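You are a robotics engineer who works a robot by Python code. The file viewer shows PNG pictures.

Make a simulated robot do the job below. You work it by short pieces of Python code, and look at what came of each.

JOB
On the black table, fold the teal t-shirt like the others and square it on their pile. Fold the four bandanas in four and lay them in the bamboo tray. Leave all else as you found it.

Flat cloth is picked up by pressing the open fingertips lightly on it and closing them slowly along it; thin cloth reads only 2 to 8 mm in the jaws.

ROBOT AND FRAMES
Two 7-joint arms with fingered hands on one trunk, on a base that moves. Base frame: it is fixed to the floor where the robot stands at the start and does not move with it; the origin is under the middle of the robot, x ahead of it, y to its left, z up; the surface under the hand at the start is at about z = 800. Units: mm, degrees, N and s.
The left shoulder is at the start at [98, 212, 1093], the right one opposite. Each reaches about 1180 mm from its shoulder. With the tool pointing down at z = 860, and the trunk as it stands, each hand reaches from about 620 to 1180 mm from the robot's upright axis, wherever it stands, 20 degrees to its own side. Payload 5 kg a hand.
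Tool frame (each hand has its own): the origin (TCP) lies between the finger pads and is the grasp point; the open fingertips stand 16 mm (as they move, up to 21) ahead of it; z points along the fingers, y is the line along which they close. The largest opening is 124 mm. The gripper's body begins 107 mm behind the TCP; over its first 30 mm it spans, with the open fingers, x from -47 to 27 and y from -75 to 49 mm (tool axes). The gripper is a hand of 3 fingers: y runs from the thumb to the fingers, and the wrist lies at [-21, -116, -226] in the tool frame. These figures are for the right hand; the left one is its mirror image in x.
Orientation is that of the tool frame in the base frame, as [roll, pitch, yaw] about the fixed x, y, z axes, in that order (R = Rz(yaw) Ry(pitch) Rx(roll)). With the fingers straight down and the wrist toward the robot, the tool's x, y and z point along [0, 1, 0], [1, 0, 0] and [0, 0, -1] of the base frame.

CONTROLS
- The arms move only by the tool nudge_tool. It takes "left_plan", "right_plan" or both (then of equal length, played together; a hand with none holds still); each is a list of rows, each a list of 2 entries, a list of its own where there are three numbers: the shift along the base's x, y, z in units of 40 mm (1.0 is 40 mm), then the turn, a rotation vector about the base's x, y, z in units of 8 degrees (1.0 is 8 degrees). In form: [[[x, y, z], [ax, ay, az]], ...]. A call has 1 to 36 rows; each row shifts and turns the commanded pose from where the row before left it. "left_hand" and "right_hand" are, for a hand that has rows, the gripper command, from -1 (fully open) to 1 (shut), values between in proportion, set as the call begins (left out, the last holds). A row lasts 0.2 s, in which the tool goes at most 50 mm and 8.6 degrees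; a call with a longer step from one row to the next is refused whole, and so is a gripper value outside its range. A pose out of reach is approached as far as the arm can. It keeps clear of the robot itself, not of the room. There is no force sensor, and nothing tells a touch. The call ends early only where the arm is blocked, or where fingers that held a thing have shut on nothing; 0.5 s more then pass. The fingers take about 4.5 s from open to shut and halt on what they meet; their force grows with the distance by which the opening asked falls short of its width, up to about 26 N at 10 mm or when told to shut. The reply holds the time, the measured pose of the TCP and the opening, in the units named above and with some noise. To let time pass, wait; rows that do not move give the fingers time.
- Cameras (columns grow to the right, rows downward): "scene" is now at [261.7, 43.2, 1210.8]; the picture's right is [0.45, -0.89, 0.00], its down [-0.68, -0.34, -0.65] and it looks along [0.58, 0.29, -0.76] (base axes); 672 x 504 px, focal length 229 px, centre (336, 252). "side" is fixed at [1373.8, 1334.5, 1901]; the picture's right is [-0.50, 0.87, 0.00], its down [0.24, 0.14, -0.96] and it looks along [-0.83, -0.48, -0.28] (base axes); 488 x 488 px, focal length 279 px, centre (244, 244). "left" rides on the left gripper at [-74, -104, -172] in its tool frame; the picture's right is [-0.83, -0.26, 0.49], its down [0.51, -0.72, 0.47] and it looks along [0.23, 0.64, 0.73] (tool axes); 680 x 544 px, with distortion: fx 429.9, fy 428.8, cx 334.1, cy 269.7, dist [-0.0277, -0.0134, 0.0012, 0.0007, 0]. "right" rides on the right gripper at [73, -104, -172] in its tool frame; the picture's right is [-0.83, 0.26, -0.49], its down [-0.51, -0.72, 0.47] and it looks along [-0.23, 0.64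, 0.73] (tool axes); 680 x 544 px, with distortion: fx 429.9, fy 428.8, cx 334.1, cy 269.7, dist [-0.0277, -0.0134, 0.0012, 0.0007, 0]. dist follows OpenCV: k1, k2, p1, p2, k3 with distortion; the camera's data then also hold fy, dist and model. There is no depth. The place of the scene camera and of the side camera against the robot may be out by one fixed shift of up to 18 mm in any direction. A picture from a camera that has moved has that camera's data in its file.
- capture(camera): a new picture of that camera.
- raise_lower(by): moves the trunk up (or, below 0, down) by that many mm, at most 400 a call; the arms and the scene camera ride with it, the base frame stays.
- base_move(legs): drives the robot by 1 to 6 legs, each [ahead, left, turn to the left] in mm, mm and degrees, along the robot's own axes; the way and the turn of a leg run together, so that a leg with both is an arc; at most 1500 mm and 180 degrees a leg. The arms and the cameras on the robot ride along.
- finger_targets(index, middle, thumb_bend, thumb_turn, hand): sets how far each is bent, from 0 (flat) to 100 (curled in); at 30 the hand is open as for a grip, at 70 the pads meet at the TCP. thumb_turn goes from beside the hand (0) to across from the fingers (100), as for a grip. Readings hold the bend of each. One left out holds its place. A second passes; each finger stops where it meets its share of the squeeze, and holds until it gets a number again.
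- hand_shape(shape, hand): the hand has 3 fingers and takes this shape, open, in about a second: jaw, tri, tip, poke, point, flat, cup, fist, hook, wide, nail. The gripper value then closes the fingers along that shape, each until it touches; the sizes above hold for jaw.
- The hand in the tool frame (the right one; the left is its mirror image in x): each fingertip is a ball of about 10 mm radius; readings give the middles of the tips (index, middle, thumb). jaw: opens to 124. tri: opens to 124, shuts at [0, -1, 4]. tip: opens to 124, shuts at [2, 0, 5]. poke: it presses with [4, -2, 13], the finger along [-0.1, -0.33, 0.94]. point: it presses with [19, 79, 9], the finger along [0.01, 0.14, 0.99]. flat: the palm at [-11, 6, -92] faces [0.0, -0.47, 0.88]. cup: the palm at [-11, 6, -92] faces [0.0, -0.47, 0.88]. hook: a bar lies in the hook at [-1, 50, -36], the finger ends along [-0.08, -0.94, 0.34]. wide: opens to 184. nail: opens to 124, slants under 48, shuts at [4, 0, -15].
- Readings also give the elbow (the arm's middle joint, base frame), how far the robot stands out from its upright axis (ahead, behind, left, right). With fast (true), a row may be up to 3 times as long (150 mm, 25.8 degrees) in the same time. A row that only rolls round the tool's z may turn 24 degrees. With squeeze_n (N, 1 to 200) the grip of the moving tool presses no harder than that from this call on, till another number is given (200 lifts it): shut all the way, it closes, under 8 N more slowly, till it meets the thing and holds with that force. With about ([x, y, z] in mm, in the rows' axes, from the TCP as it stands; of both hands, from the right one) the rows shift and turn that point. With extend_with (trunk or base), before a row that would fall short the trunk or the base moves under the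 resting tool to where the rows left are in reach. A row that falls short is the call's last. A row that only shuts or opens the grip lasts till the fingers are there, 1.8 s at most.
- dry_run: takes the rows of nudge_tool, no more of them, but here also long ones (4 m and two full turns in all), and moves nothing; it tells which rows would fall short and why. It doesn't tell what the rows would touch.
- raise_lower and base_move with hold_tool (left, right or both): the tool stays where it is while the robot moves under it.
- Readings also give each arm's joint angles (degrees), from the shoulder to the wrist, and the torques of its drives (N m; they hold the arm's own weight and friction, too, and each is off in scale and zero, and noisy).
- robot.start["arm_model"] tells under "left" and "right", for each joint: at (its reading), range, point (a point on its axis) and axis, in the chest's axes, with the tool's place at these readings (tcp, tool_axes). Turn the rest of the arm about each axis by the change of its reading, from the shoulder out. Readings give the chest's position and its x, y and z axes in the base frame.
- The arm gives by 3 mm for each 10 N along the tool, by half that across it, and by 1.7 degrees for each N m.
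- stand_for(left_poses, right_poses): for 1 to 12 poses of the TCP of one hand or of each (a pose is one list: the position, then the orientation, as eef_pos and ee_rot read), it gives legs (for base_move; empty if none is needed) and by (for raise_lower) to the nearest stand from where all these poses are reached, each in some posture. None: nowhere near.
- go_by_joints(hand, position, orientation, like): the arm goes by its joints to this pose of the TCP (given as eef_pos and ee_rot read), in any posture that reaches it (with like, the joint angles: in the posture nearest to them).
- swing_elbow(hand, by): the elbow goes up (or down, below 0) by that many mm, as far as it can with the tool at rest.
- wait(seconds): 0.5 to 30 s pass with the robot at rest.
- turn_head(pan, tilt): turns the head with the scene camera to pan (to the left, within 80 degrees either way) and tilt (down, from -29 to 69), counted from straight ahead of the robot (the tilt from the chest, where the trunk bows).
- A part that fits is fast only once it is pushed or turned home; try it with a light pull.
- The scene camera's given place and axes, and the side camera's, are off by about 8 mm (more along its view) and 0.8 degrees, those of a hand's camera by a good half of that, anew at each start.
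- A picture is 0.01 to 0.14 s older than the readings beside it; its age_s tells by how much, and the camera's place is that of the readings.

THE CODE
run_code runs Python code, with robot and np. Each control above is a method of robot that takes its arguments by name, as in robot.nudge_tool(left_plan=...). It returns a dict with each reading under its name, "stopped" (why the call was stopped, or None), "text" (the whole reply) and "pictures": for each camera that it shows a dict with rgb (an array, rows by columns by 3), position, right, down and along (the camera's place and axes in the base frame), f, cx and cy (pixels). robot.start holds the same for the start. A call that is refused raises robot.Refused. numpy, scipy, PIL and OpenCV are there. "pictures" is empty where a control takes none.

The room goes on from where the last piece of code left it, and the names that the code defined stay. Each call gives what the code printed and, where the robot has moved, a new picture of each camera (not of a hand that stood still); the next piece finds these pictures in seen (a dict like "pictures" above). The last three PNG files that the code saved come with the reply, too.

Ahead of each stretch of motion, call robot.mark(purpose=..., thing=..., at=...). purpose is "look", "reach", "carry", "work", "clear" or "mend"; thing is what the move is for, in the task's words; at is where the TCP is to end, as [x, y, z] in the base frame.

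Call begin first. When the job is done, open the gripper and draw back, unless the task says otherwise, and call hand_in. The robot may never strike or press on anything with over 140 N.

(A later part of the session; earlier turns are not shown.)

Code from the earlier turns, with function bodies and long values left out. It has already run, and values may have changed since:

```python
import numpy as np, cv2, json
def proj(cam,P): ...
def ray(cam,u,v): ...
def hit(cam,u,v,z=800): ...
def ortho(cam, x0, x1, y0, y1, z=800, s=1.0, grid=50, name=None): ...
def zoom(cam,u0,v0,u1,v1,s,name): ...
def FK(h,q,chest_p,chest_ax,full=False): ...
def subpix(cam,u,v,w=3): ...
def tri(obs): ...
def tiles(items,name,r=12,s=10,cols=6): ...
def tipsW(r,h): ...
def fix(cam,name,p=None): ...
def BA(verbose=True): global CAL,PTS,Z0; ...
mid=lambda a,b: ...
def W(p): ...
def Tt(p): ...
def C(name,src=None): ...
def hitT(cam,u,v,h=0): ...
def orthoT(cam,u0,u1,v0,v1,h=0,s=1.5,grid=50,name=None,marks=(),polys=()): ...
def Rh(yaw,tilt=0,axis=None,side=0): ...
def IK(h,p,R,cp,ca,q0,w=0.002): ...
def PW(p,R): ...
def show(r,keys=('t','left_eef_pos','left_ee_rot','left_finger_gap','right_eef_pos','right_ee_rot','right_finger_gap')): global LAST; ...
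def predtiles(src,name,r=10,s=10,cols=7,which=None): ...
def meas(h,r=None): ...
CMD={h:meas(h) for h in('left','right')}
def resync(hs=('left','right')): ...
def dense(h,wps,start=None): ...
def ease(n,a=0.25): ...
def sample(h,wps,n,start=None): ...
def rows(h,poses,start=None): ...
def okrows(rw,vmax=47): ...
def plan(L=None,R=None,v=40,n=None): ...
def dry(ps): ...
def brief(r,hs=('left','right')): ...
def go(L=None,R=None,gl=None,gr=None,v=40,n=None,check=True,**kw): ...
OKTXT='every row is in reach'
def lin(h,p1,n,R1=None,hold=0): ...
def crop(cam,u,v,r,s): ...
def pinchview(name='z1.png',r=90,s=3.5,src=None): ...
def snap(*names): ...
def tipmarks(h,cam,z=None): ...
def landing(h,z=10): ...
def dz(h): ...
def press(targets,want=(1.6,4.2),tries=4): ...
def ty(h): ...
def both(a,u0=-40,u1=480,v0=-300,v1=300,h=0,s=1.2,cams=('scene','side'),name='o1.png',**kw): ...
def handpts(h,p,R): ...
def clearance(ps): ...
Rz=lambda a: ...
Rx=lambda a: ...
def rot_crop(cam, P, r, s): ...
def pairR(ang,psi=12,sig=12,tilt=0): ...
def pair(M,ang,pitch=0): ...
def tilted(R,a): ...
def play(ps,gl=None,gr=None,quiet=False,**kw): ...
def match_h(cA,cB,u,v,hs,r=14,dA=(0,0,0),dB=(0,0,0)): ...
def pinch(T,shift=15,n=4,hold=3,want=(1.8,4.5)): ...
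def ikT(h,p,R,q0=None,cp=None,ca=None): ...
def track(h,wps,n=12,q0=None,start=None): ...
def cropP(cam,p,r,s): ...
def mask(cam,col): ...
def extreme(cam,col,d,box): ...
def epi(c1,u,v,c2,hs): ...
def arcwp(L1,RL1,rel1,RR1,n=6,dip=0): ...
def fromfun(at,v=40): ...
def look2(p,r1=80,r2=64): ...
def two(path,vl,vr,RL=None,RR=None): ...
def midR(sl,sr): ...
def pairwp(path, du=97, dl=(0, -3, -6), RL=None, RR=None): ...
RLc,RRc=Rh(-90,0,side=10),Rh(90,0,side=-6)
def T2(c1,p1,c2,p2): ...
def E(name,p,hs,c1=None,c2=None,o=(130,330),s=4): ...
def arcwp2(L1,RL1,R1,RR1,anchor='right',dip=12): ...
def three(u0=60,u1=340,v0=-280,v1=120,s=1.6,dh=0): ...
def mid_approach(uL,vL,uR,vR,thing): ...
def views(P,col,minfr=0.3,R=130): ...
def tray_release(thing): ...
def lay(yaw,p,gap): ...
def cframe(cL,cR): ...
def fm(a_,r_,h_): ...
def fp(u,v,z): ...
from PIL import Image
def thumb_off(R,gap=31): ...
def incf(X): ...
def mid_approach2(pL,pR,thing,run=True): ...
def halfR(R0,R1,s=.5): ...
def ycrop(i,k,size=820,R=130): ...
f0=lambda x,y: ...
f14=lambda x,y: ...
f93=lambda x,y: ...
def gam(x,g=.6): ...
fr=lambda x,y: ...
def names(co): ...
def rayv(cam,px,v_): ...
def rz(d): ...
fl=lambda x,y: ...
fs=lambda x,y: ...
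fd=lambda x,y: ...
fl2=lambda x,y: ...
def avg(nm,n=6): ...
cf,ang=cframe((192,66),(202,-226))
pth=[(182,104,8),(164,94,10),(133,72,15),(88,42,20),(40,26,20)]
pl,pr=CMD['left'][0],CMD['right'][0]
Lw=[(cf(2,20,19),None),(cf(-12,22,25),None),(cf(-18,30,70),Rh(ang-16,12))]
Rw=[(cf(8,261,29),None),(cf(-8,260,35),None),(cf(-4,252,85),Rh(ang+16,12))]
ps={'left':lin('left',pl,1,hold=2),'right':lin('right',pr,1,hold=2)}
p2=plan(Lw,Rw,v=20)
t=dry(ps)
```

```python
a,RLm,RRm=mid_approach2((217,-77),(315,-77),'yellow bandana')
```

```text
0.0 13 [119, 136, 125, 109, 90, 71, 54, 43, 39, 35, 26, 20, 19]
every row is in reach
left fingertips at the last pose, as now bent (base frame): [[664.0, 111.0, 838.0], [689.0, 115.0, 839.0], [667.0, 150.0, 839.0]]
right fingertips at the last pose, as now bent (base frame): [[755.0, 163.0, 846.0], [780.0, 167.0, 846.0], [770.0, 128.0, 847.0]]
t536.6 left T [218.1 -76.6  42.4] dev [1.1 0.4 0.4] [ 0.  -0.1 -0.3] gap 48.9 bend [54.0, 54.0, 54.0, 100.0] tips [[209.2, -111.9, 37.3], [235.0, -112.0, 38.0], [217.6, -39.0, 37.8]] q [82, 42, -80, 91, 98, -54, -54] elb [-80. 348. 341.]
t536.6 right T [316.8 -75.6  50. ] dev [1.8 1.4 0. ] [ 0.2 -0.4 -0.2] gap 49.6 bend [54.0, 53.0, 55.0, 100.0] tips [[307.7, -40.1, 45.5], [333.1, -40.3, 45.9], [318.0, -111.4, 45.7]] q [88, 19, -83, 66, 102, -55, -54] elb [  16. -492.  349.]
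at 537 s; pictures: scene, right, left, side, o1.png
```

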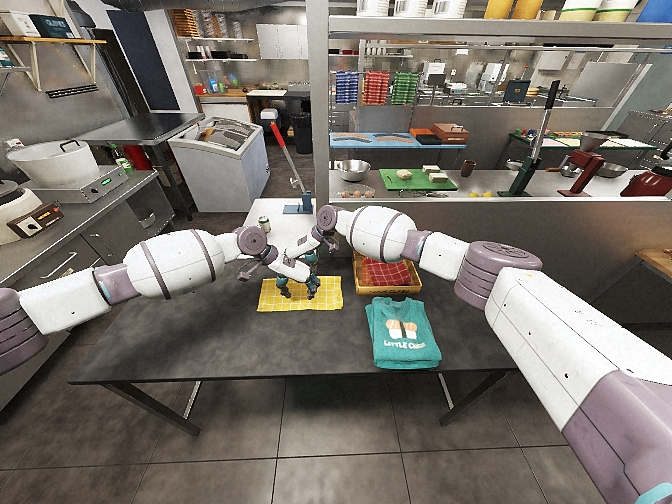

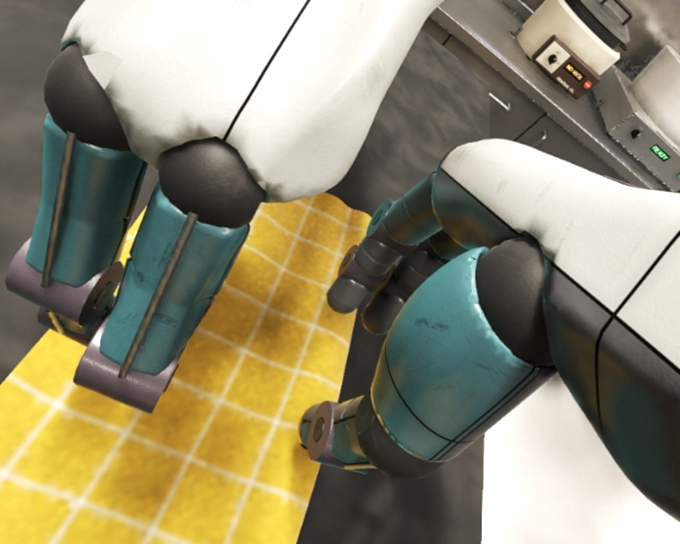

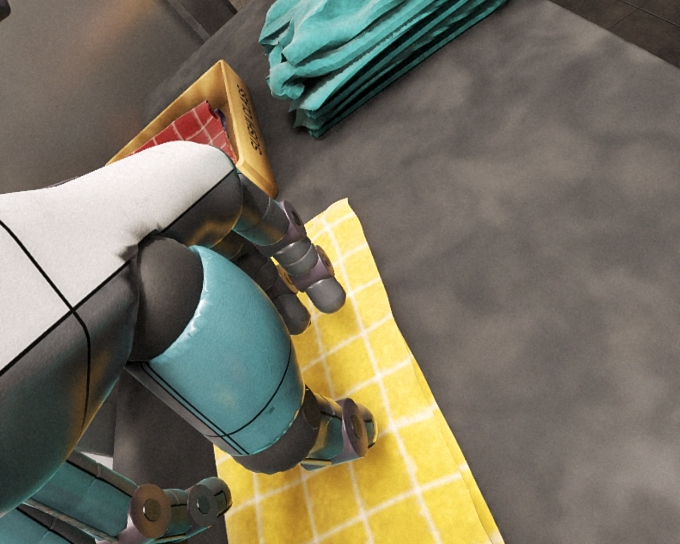

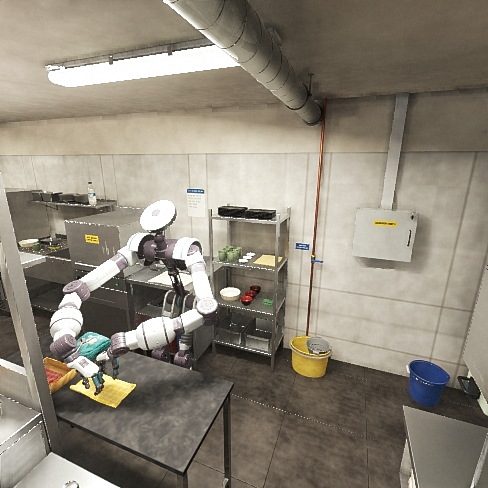

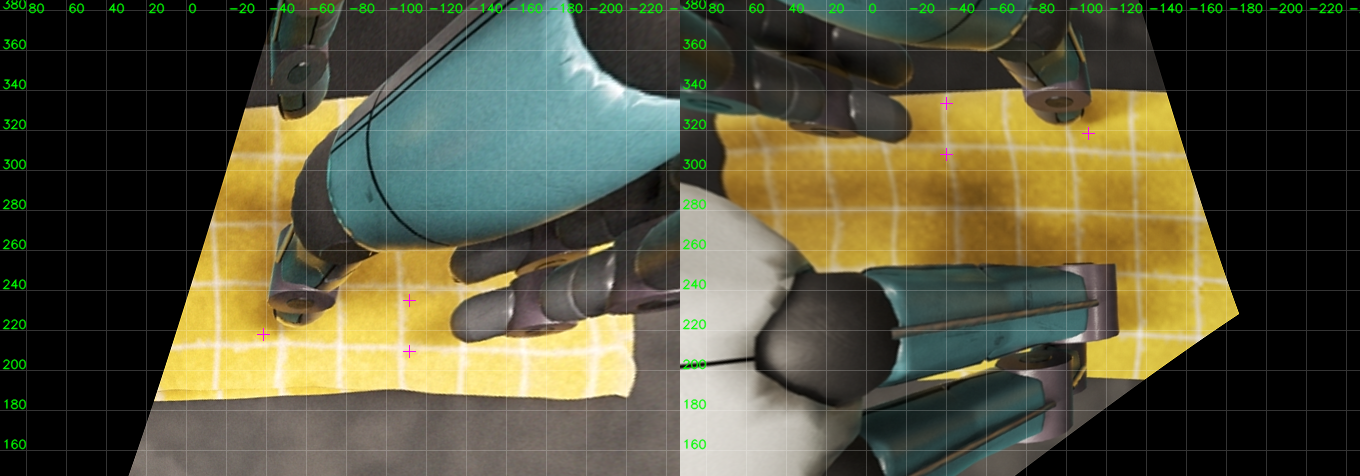

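```python
pL=np.array([213.,-78.,9.3]);pR=np.array([310.,-77.,16.])
robot.mark(purpose='reach',thing='yellow bandana, middle line',at=list(W(pR)))
r=pinch({'left':(pL,RLm,0),'right':(pR,RRm,0)},shift=0,n=1,hold=3,want=(2,5.5))
robot.mark(purpose='work',thing='yellow bandana, second fold',at=list(W(pR+[0,0,54])))
r=go([(np.array([213.,-79.,64.]),None)],[(np.array([310.,-77.,70.]),None)],v=20)
a=snap('left','right','side','scene')
o=look2(np.array([260,-77,30.]),80,56)
```

```text
{'left': (np.float64(9.3), np.float64(2.1)), 'right': (np.float64(16.0), np.float64(3.0))}
t537.9 left T [213.5 -78.   11.4] dev [0.5 0.  2.1] [ 0.1 -0.2 -0.3] gap 49.1 bend [54.0, 54.0, 54.0, 100.0] tips [[204.7, -113.2, 6.2], [230.4, -113.3, 7.0], [215.7, -40.4, 7.0]] q [79, 41, -80, 90, 97, -52, -55] elb [-84. 342. 327.]
t537.9 right T [311.6 -74.9  19. ] dev [1.6 2.1 3. ] [-0.1 -0.4 -0.2] gap 49.8 bend [54.0, 53.0, 55.0, 100.0] tips [[302.5, -39.4, 14.3], [327.9, -39.7, 14.7], [312.8, -110.9, 15.9]] q [86, 18, -84, 64, 102, -54, -56] elb [  12. -486.  336.]
t541.0 left T [214.6 -78.9  12.1] dev [ 1.6 -0.9  2.8] [-0.1 -0.2 -0.4] gap 0.0 bend [68.0, 71.0, 70.0, 100.0] tips [[205.6, -85.2, 5.4], [230.6, -84.2, 8.2], [215.0, -66.6, 7.0]] q [79, 41, -80, 89, 97, -52, -55] elb [-84. 342. 326.]
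t541.0 right T [310.7 -74.3  18.6] dev [0.7 2.7 2.6] [ 0.1 -0.2 -0.3] gap 0.0 bend [71.0, 72.0, 68.0, 100.0] tips [[300.0, -71.8, 13.7], [327.0, -72.7, 14.8], [312.1, -88.6, 14.2]] q [86, 19, -84, 65, 102, -54, -56] elb [  11. -487.  335.]
t542.3 left T [215.4 -79.3  64.2] dev [ 2.4 -0.3  0.2] [-0.1 -0.3 -0.4] gap 0.0 bend [68.0, 71.0, 70.0, 100.0] tips [[206.5, -85.5, 57.5], [231.5, -84.5, 60.3], [215.9, -67.0, 59.1]] q [83, 42, -79, 93, 98, -55, -52] elb [-81. 353. 350.]
t542.3 right T [310.1 -74.8  69. ] dev [ 0.1  2.2 -1. ] [ 0.1 -0.1 -0.3] gap 0.0 bend [71.0, 72.0, 69.0, 100.0] tips [[299.4, -72.3, 64.1], [325.8, -73.8, 65.1], [310.1, -89.2, 64.2]] q [89, 20, -83, 69, 101, -56, -52] elb [  16. -500.  357.]
at 542 s; pictures: scene, right, left, side, s.png
```

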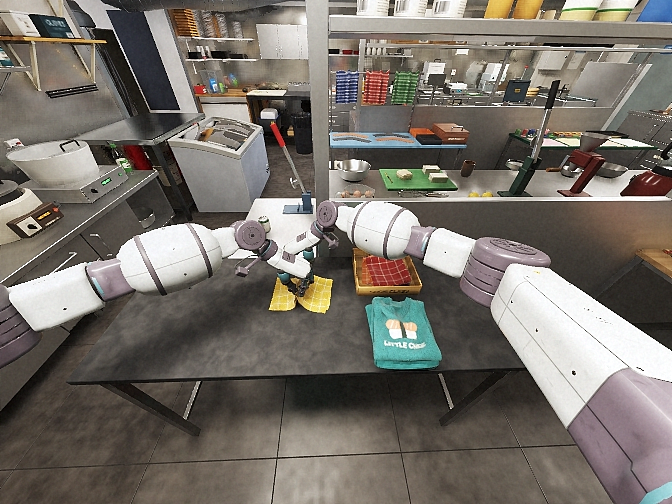

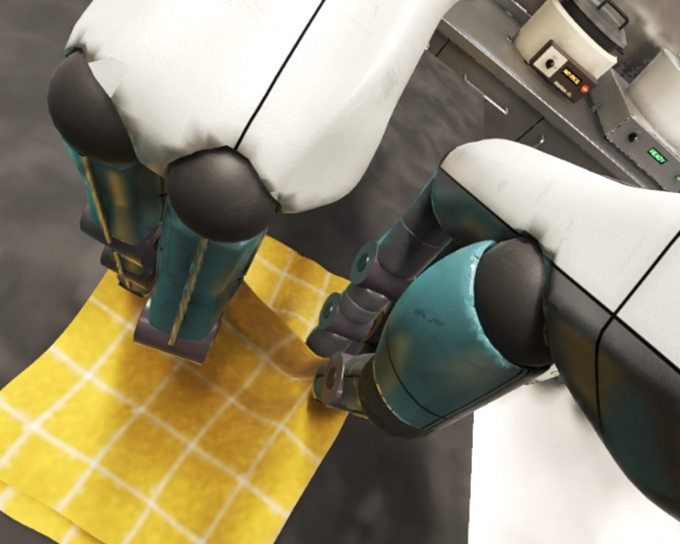

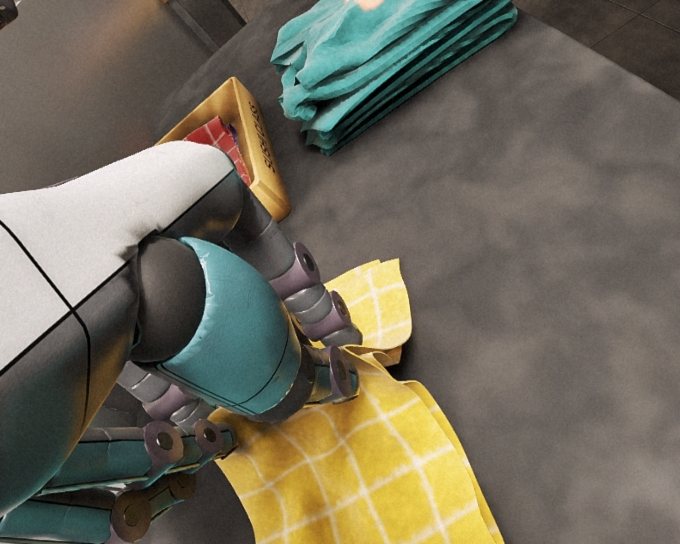

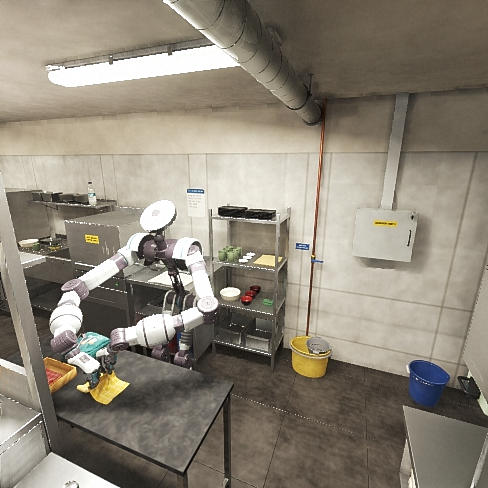

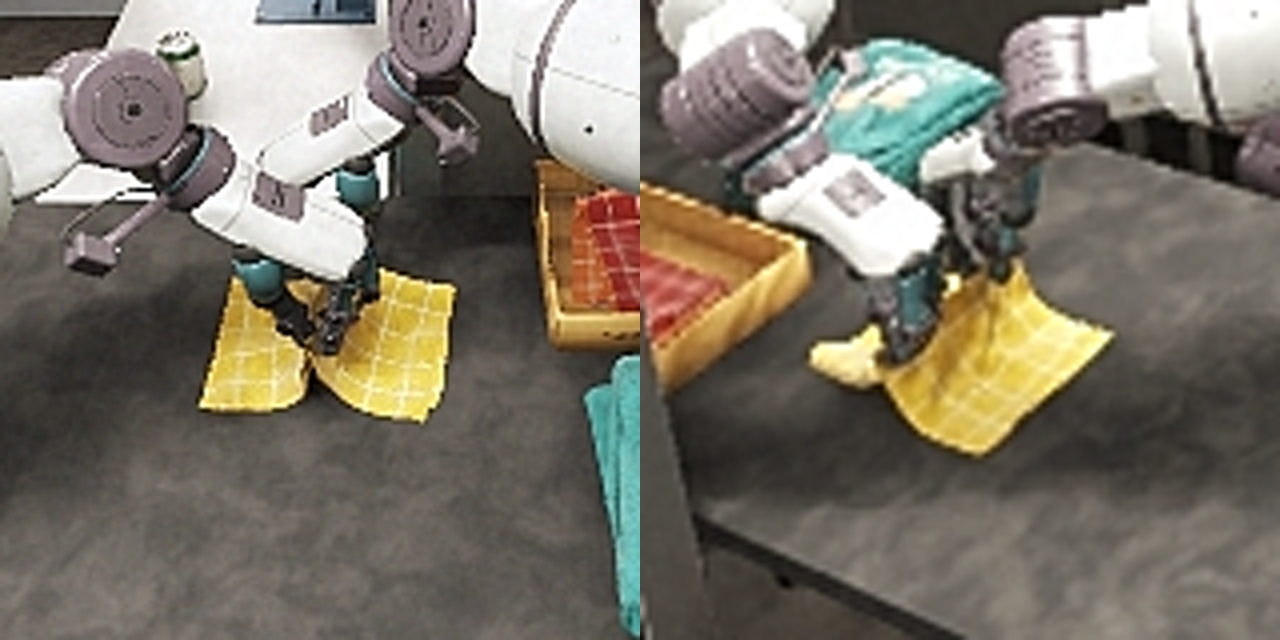

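```python
L2,R2=pairwp([(345,-140,185)],RL=RLc,RR=RRc)
Lw=[(np.array([222.,-90.,136.]),halfR(RLm,RLc))]+L2
Rw=[(np.array([319.,-87.,142.]),halfR(RRm,RRc))]+R2
ps=plan(Lw,Rw,v=26);print(clearance(ps),[round(np.linalg.norm(l[0]-r_[0])) for l,r_ in zip(ps['left'],ps['right'])])
t=dry(ps);assert t.lower().startswith(OKTXT),t
robot.mark(purpose='work',thing='yellow bandana, second fold',at=list(W(Rw[-1][0])))
r=play(ps)
a=snap('left','right','side','scene')
o=look2(np.array([295,-140,110.]),80,56)
Image.fromarray(np.vstack([np.hstack([orthoT(C(k_,a),240,480,-520,-280,h=h_+d_,s=2) for h_ in(25,40,55)]) for k_,d_ in(('scene',0),('left',-4))])).save('o2.png')
```

```text
[19, 20, 20, 21, 22, 23, 23, 23] [97, 97, 97, 97, 97, 97, 97, 97]
t544.3 left T [ 250.4 -142.1  179.3] dev [2.4 0.9 0.3] [-0.2 -0.1  0. ] gap 0.0 bend [68.0, 71.0, 70.0, 100.0] tips [[242.5, -148.4, 171.3], [268.7, -147.2, 176.2], [251.4, -129.7, 174.5]] q [91, 38, -78, 97, 91, -57, -41] elb [-40. 323. 396.]
t544.3 right T [ 345.1 -138.   184.4] dev [ 0.1  2.  -0.6] [ 0.1  0.2 -0.3] gap 0.0 bend [71.0, 72.0, 69.0, 100.0] tips [[334.9, -135.5, 178.4], [361.1, -137.1, 182.1], [345.6, -152.5, 179.9]] q [96, 27, -81, 74, 102, -60, -51] elb [  15. -552.  419.]
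at 545 s; pictures: scene, right, left, side, s.png, o2.png
```

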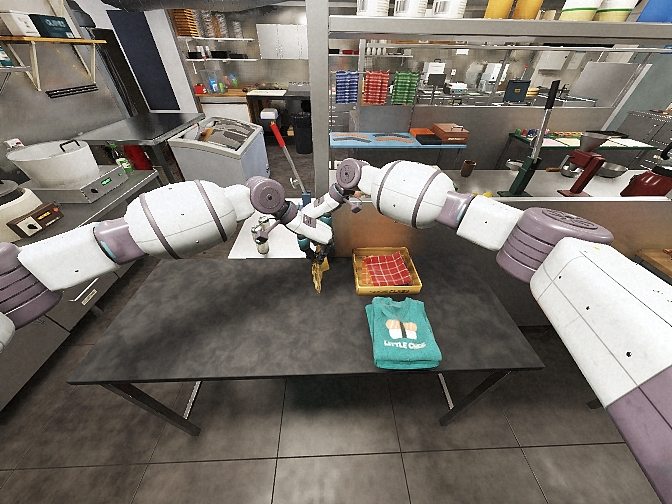

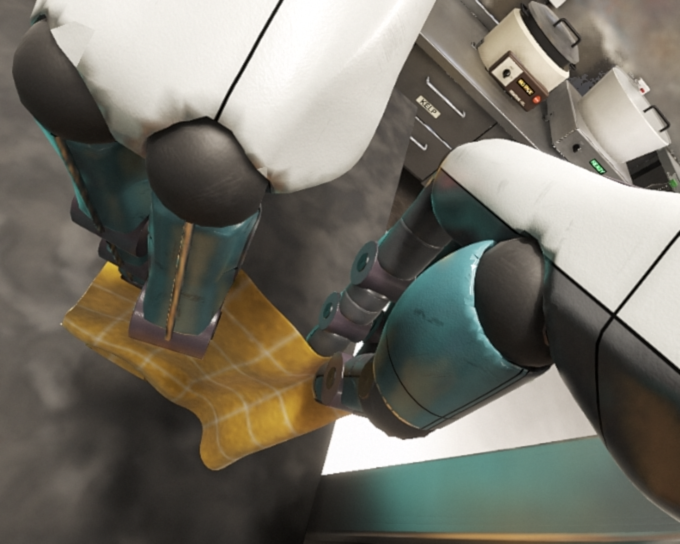

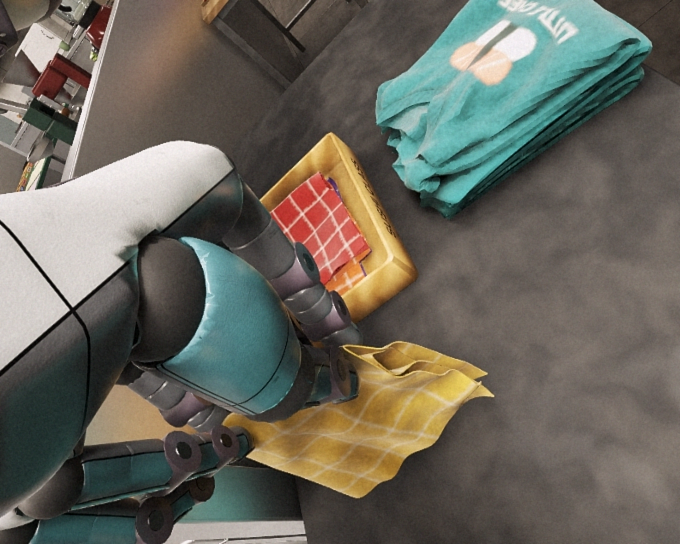

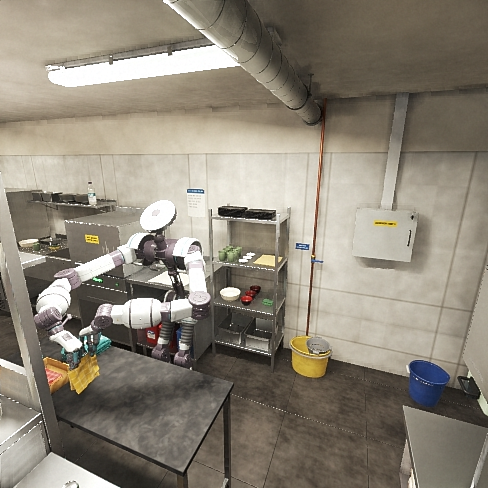

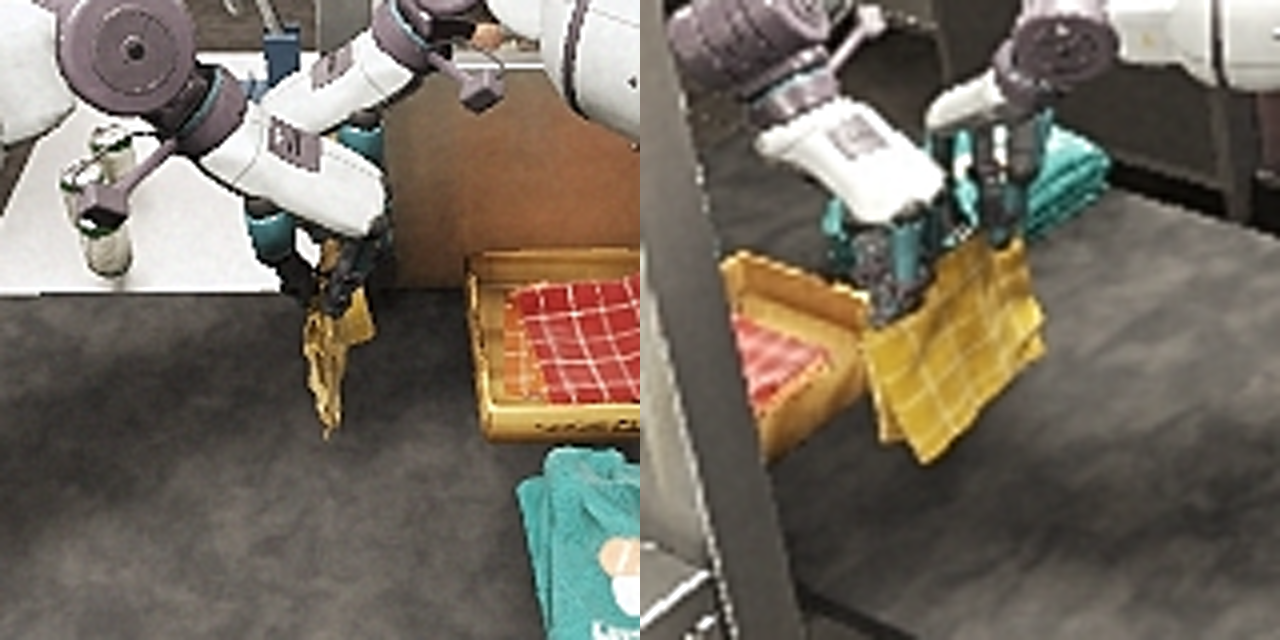

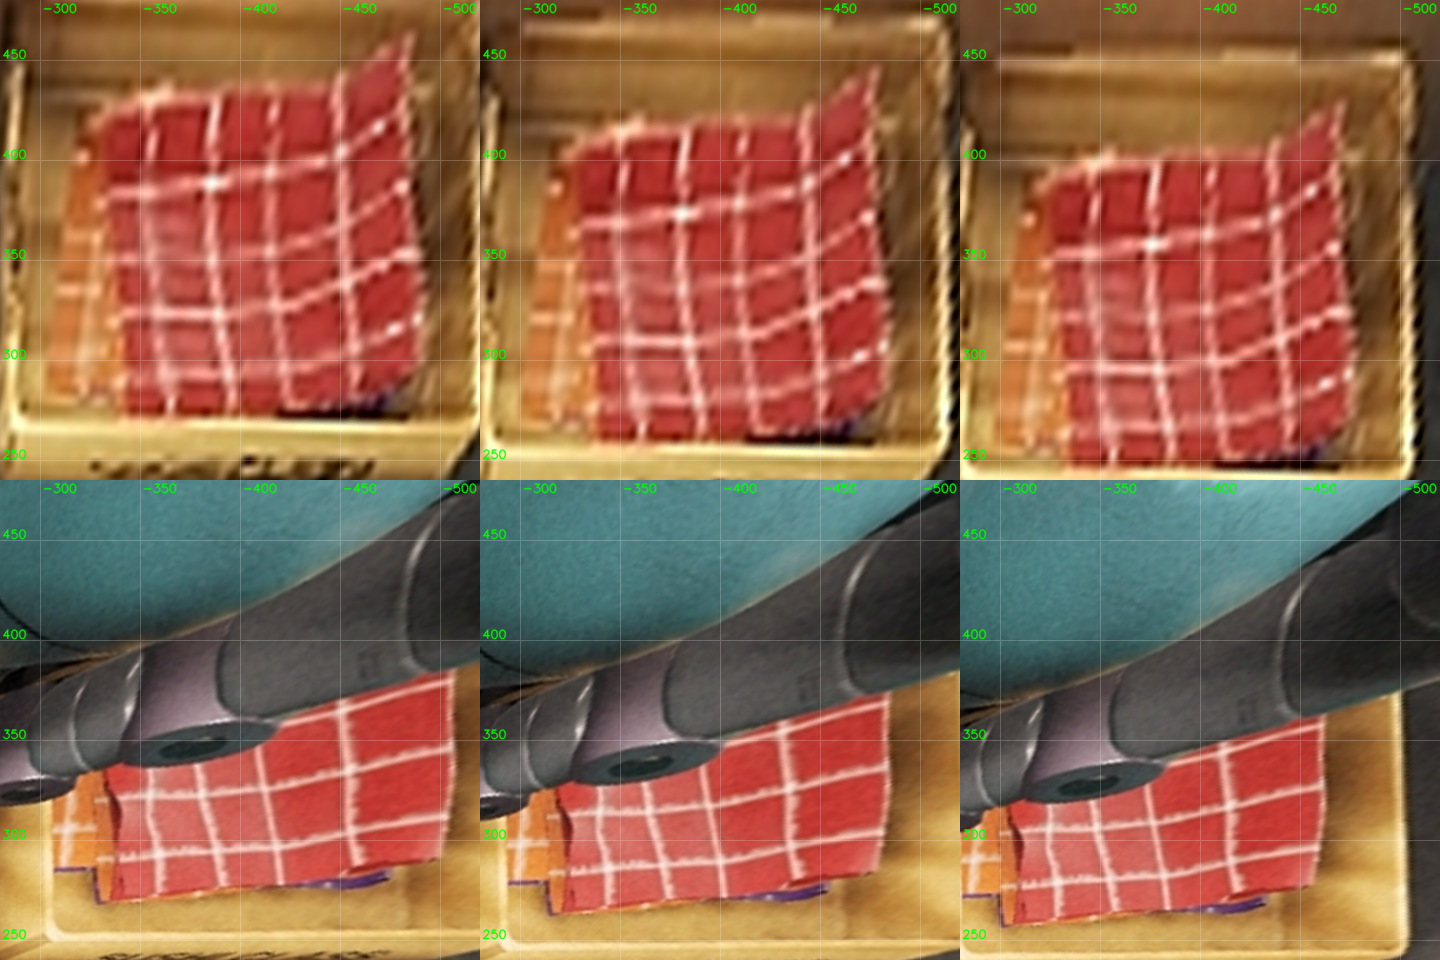

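```python
Lw,Rw=pairwp([(387,-212,165),(404,-280,144),(405,-345,126),(405,-402,99),(405,-445,71)])
ps=plan(Lw,Rw,v=26);print(len(ps['left']),clearance(ps))
t=dry(ps);assert t.lower().startswith(OKTXT),t
robot.mark(purpose='carry',thing='yellow bandana, into the tray',at=list(W(Rw[-1][0])))
r=play(ps)
a=snap('left','right','side','scene')
o=look2(np.array([355,-400,50.]),60,44)
```

```text
17 [23, 23, 23, 23, 23, 23, 23, 23, 23, 23, 23, 23, 23, 23, 23, 23, 23]
t549.6 left T [ 310.1 -447.4   64.4] dev [ 2.1  0.6 -0.6] [ 0.  -0.1  0.1] gap 0.0 bend [68.0, 71.0, 70.0, 100.0] tips [[302.2, -453.6, 56.4], [328.5, -452.4, 61.3], [311.2, -435.0, 59.6]] q [88, 0, -84, 58, 85, -49, -42] elb [ 29.  21. 347.]
t549.6 right T [ 405.4 -442.2   70.2] dev [ 0.4  2.8 -0.8] [ 0.2 -0.  -0.3] gap 0.0 bend [71.0, 72.0, 69.0, 100.0] tips [[395.3, -439.7, 64.2], [421.4, -441.3, 68.0], [405.9, -456.7, 65.7]] q [88, 35, -74, 48, 113, -70, -89] elb [ -31. -615.  375.]
at 550 s; pictures: scene, right, left, side, s.png
```

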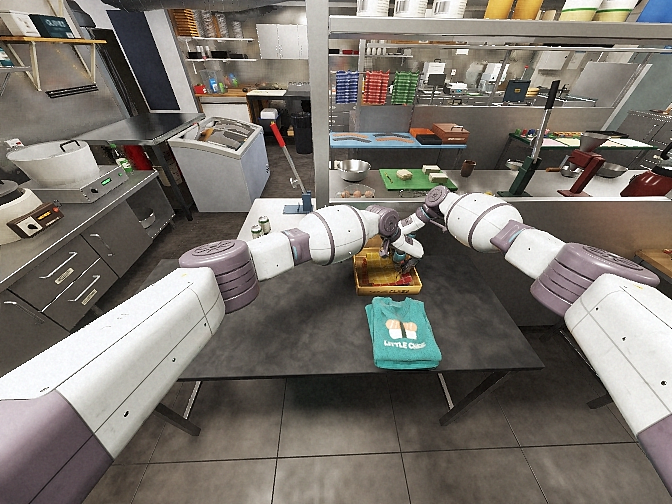

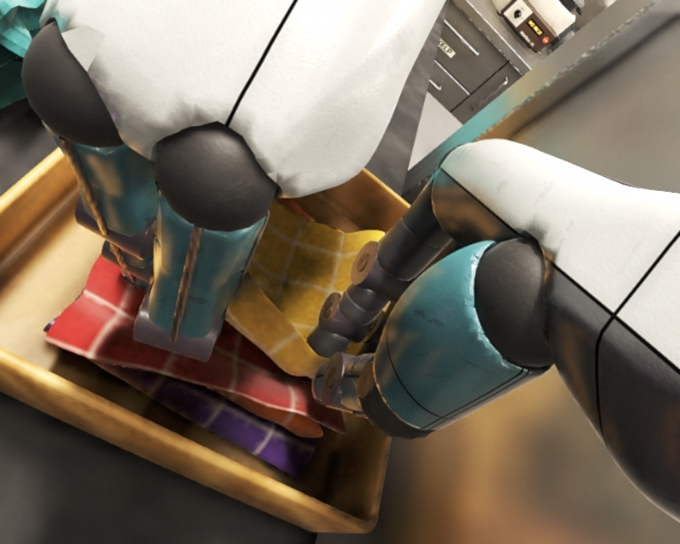

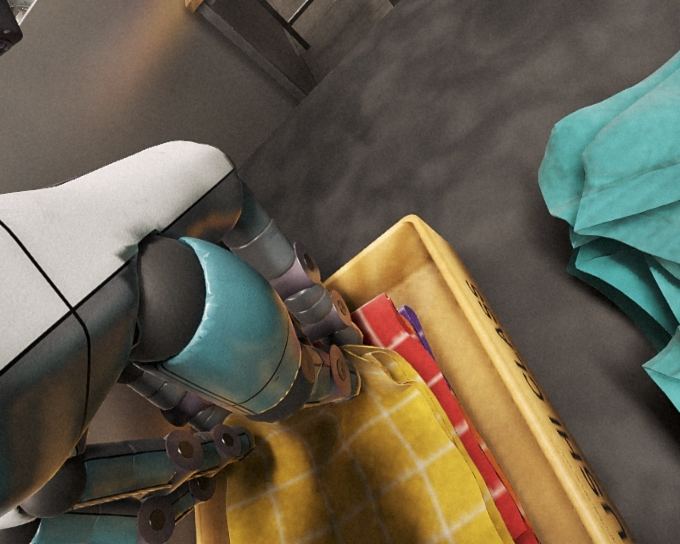

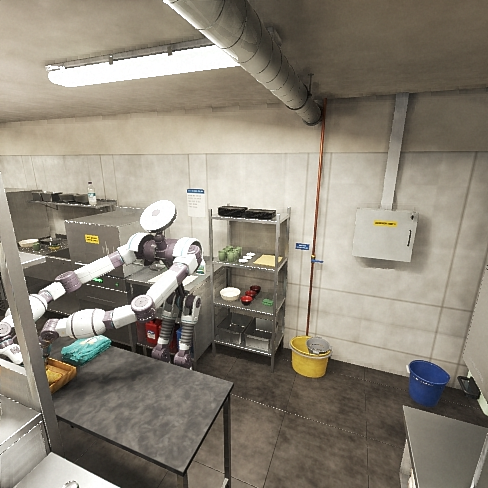

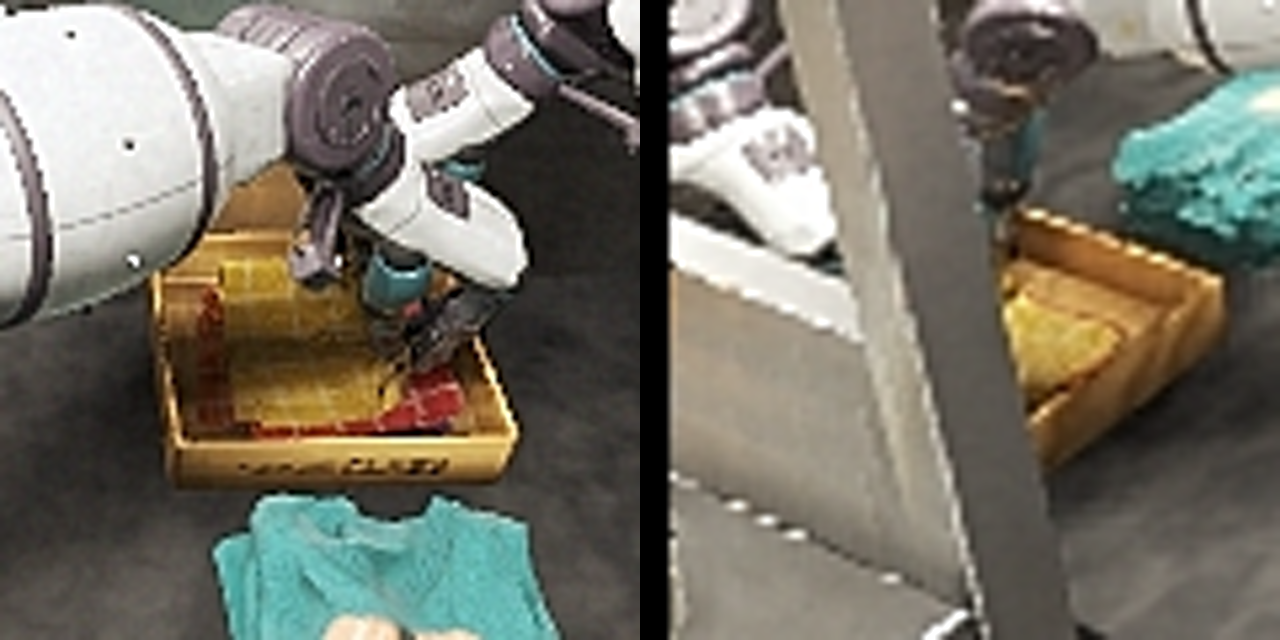

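```python
r=tray_release('yellow bandana')
a=snap('left','right','side','scene')
Image.fromarray(np.hstack([orthoT(C('scene',a),220,500,-540,-260,h=42,s=2.2),orthoT(C('left',a),220,500,-540,-260,h=38,s=2.2),orthoT(C('right',a),220,500,-540,-260,h=46,s=2.2)])).save('o2.png')
```

```text
at 552 s; pictures: scene, right, left, side, o2.png
```

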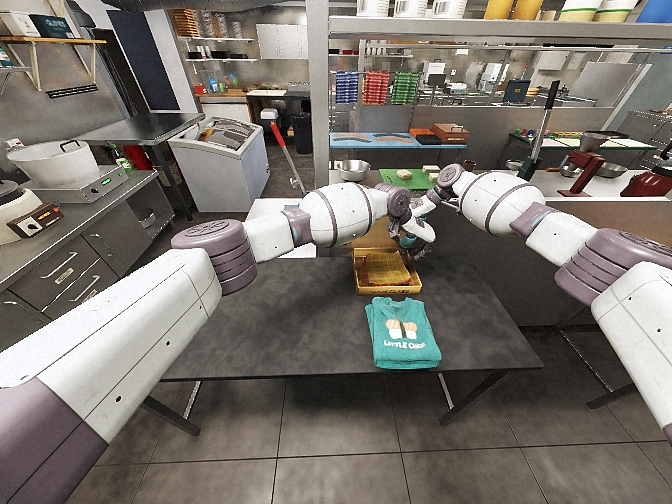

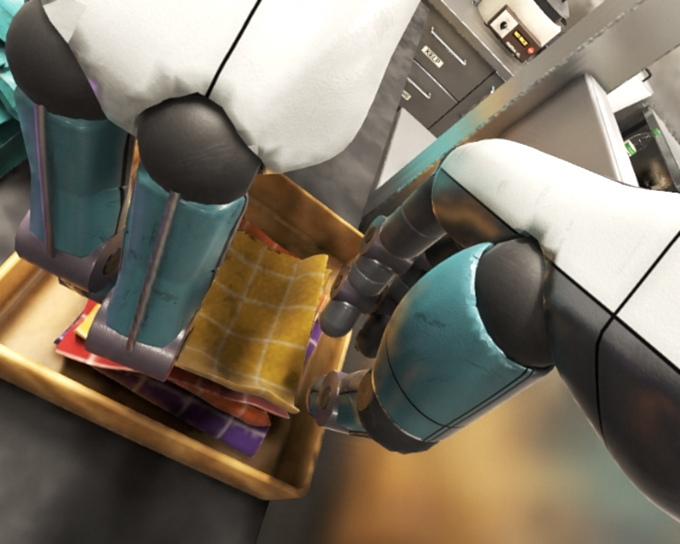

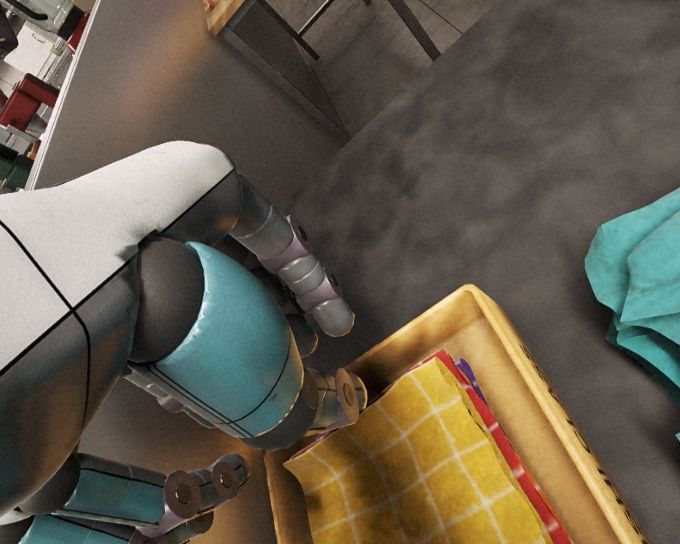

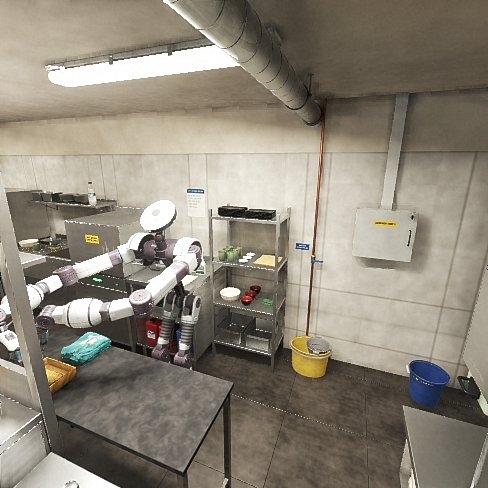

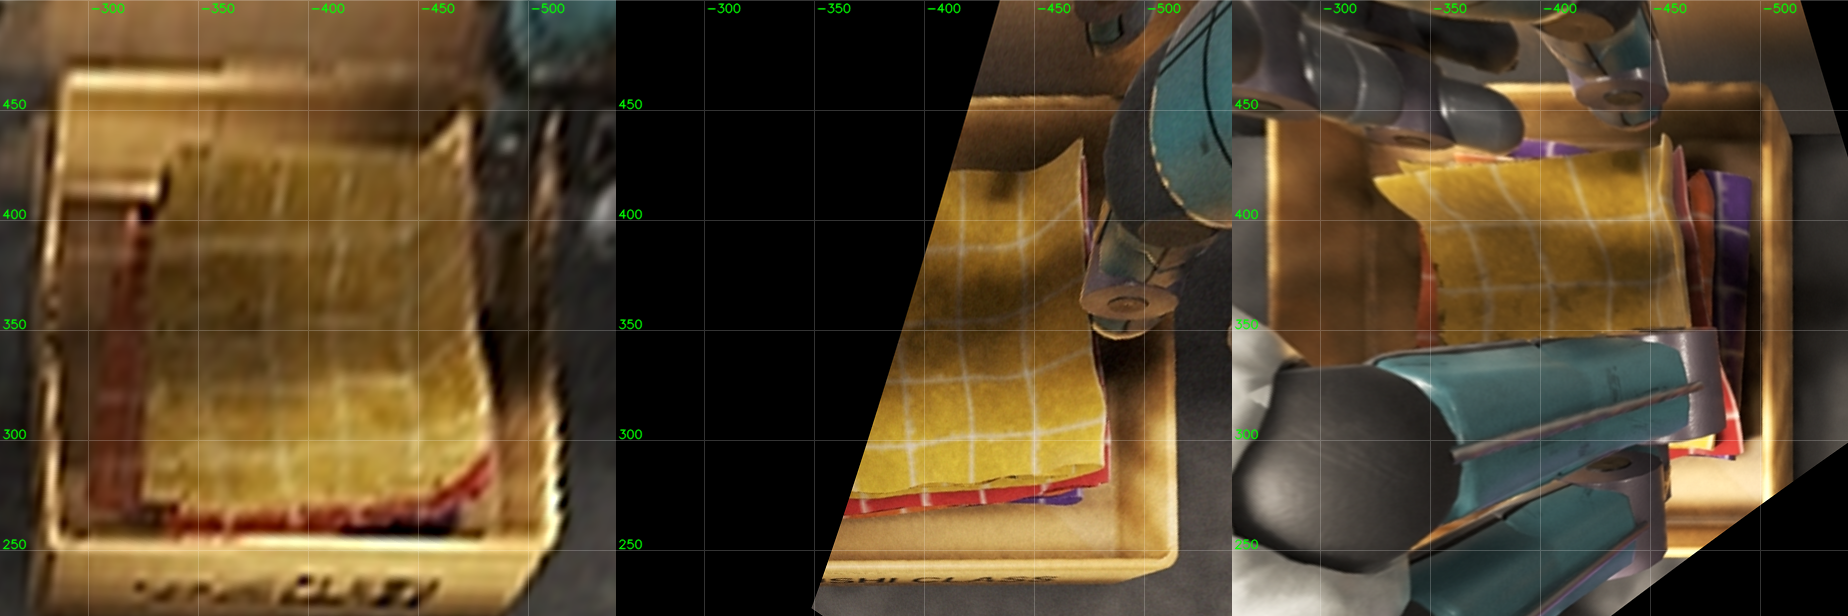

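```python
Lw=[(np.array([280,-380,185.]),None),(np.array([200,-150,235.]),Rh(-80,2,side=8)),(np.array([140,60,240.]),Rh(-65,5,side=5))]
Rw=[(np.array([392,-490,185.]),None),(np.array([290,-570,235.]),Rh(82,2,side=2)),(np.array([170,-620,250.]),Rh(72,5,side=4))]
ps=plan(Lw,Rw,v=42);print(len(ps['left']),clearance(ps));t=dry(ps);assert t.lower().startswith(OKTXT),t
robot.mark(purpose='clear',thing='bandanas in the tray',at=list(W(Rw[-1][0])))
r=play(ps,-0.6,-0.6)
a=snap('left','right','side','scene')
ms=avg('scene')
Image.fromarray(ms).crop((335,230,465,385)).resize((910,1085),Image.BICUBIC).save('c1.png')
c_=dict(C('scene',a));c_['rgb']=ms
Image.fromarray(np.hstack([orthoT(c_,-60,500,-560,-250,h=40,s=1.8),orthoT(c_,-60,500,-560,-250,h=66,s=1.8)])).save('o2.png')
Image.fromarray(np.vstack([robot.start['pictures']['side']['rgb'],a['side']['rgb']])).resize((732,1464),Image.LANCZOS).save('c2.png')
```

```text
18 [25, 27, 36, 48, 67, 89, 122, 161, 204, 249, 294, 340, 387, 434, 476, 508, 530, 541]
t556.5 left T [140.5  60.6 240.4] dev [0.5 0.6 0.4] [0.1 0.  0.1] gap 99.3 bend [38.0, 38.0, 38.0, 99.0] tips [[158.2, 2.7, 239.5], [180.8, 13.5, 242.3], [115.2, 114.1, 231.3]] q [90, 70, -74, 120, 92, -49, -21] elb [-232.  492.  456.]
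t556.5 right T [ 171.5 -618.1  249.5] dev [ 1.5  1.9 -0.5] [ 0.2 -0.  -0.3] gap 98.8 bend [38.0, 38.0, 38.0, 99.0] tips [[181.9, -559.1, 250.7], [205.3, -566.9, 249.1], [151.9, -673.8, 239.7]] q [88, 76, -70, 90, 124, -72, -64] elb [-274. -824.  470.]
at 557 s; pictures: scene, right, left, side, c1.png, o2.png, c2.png
```

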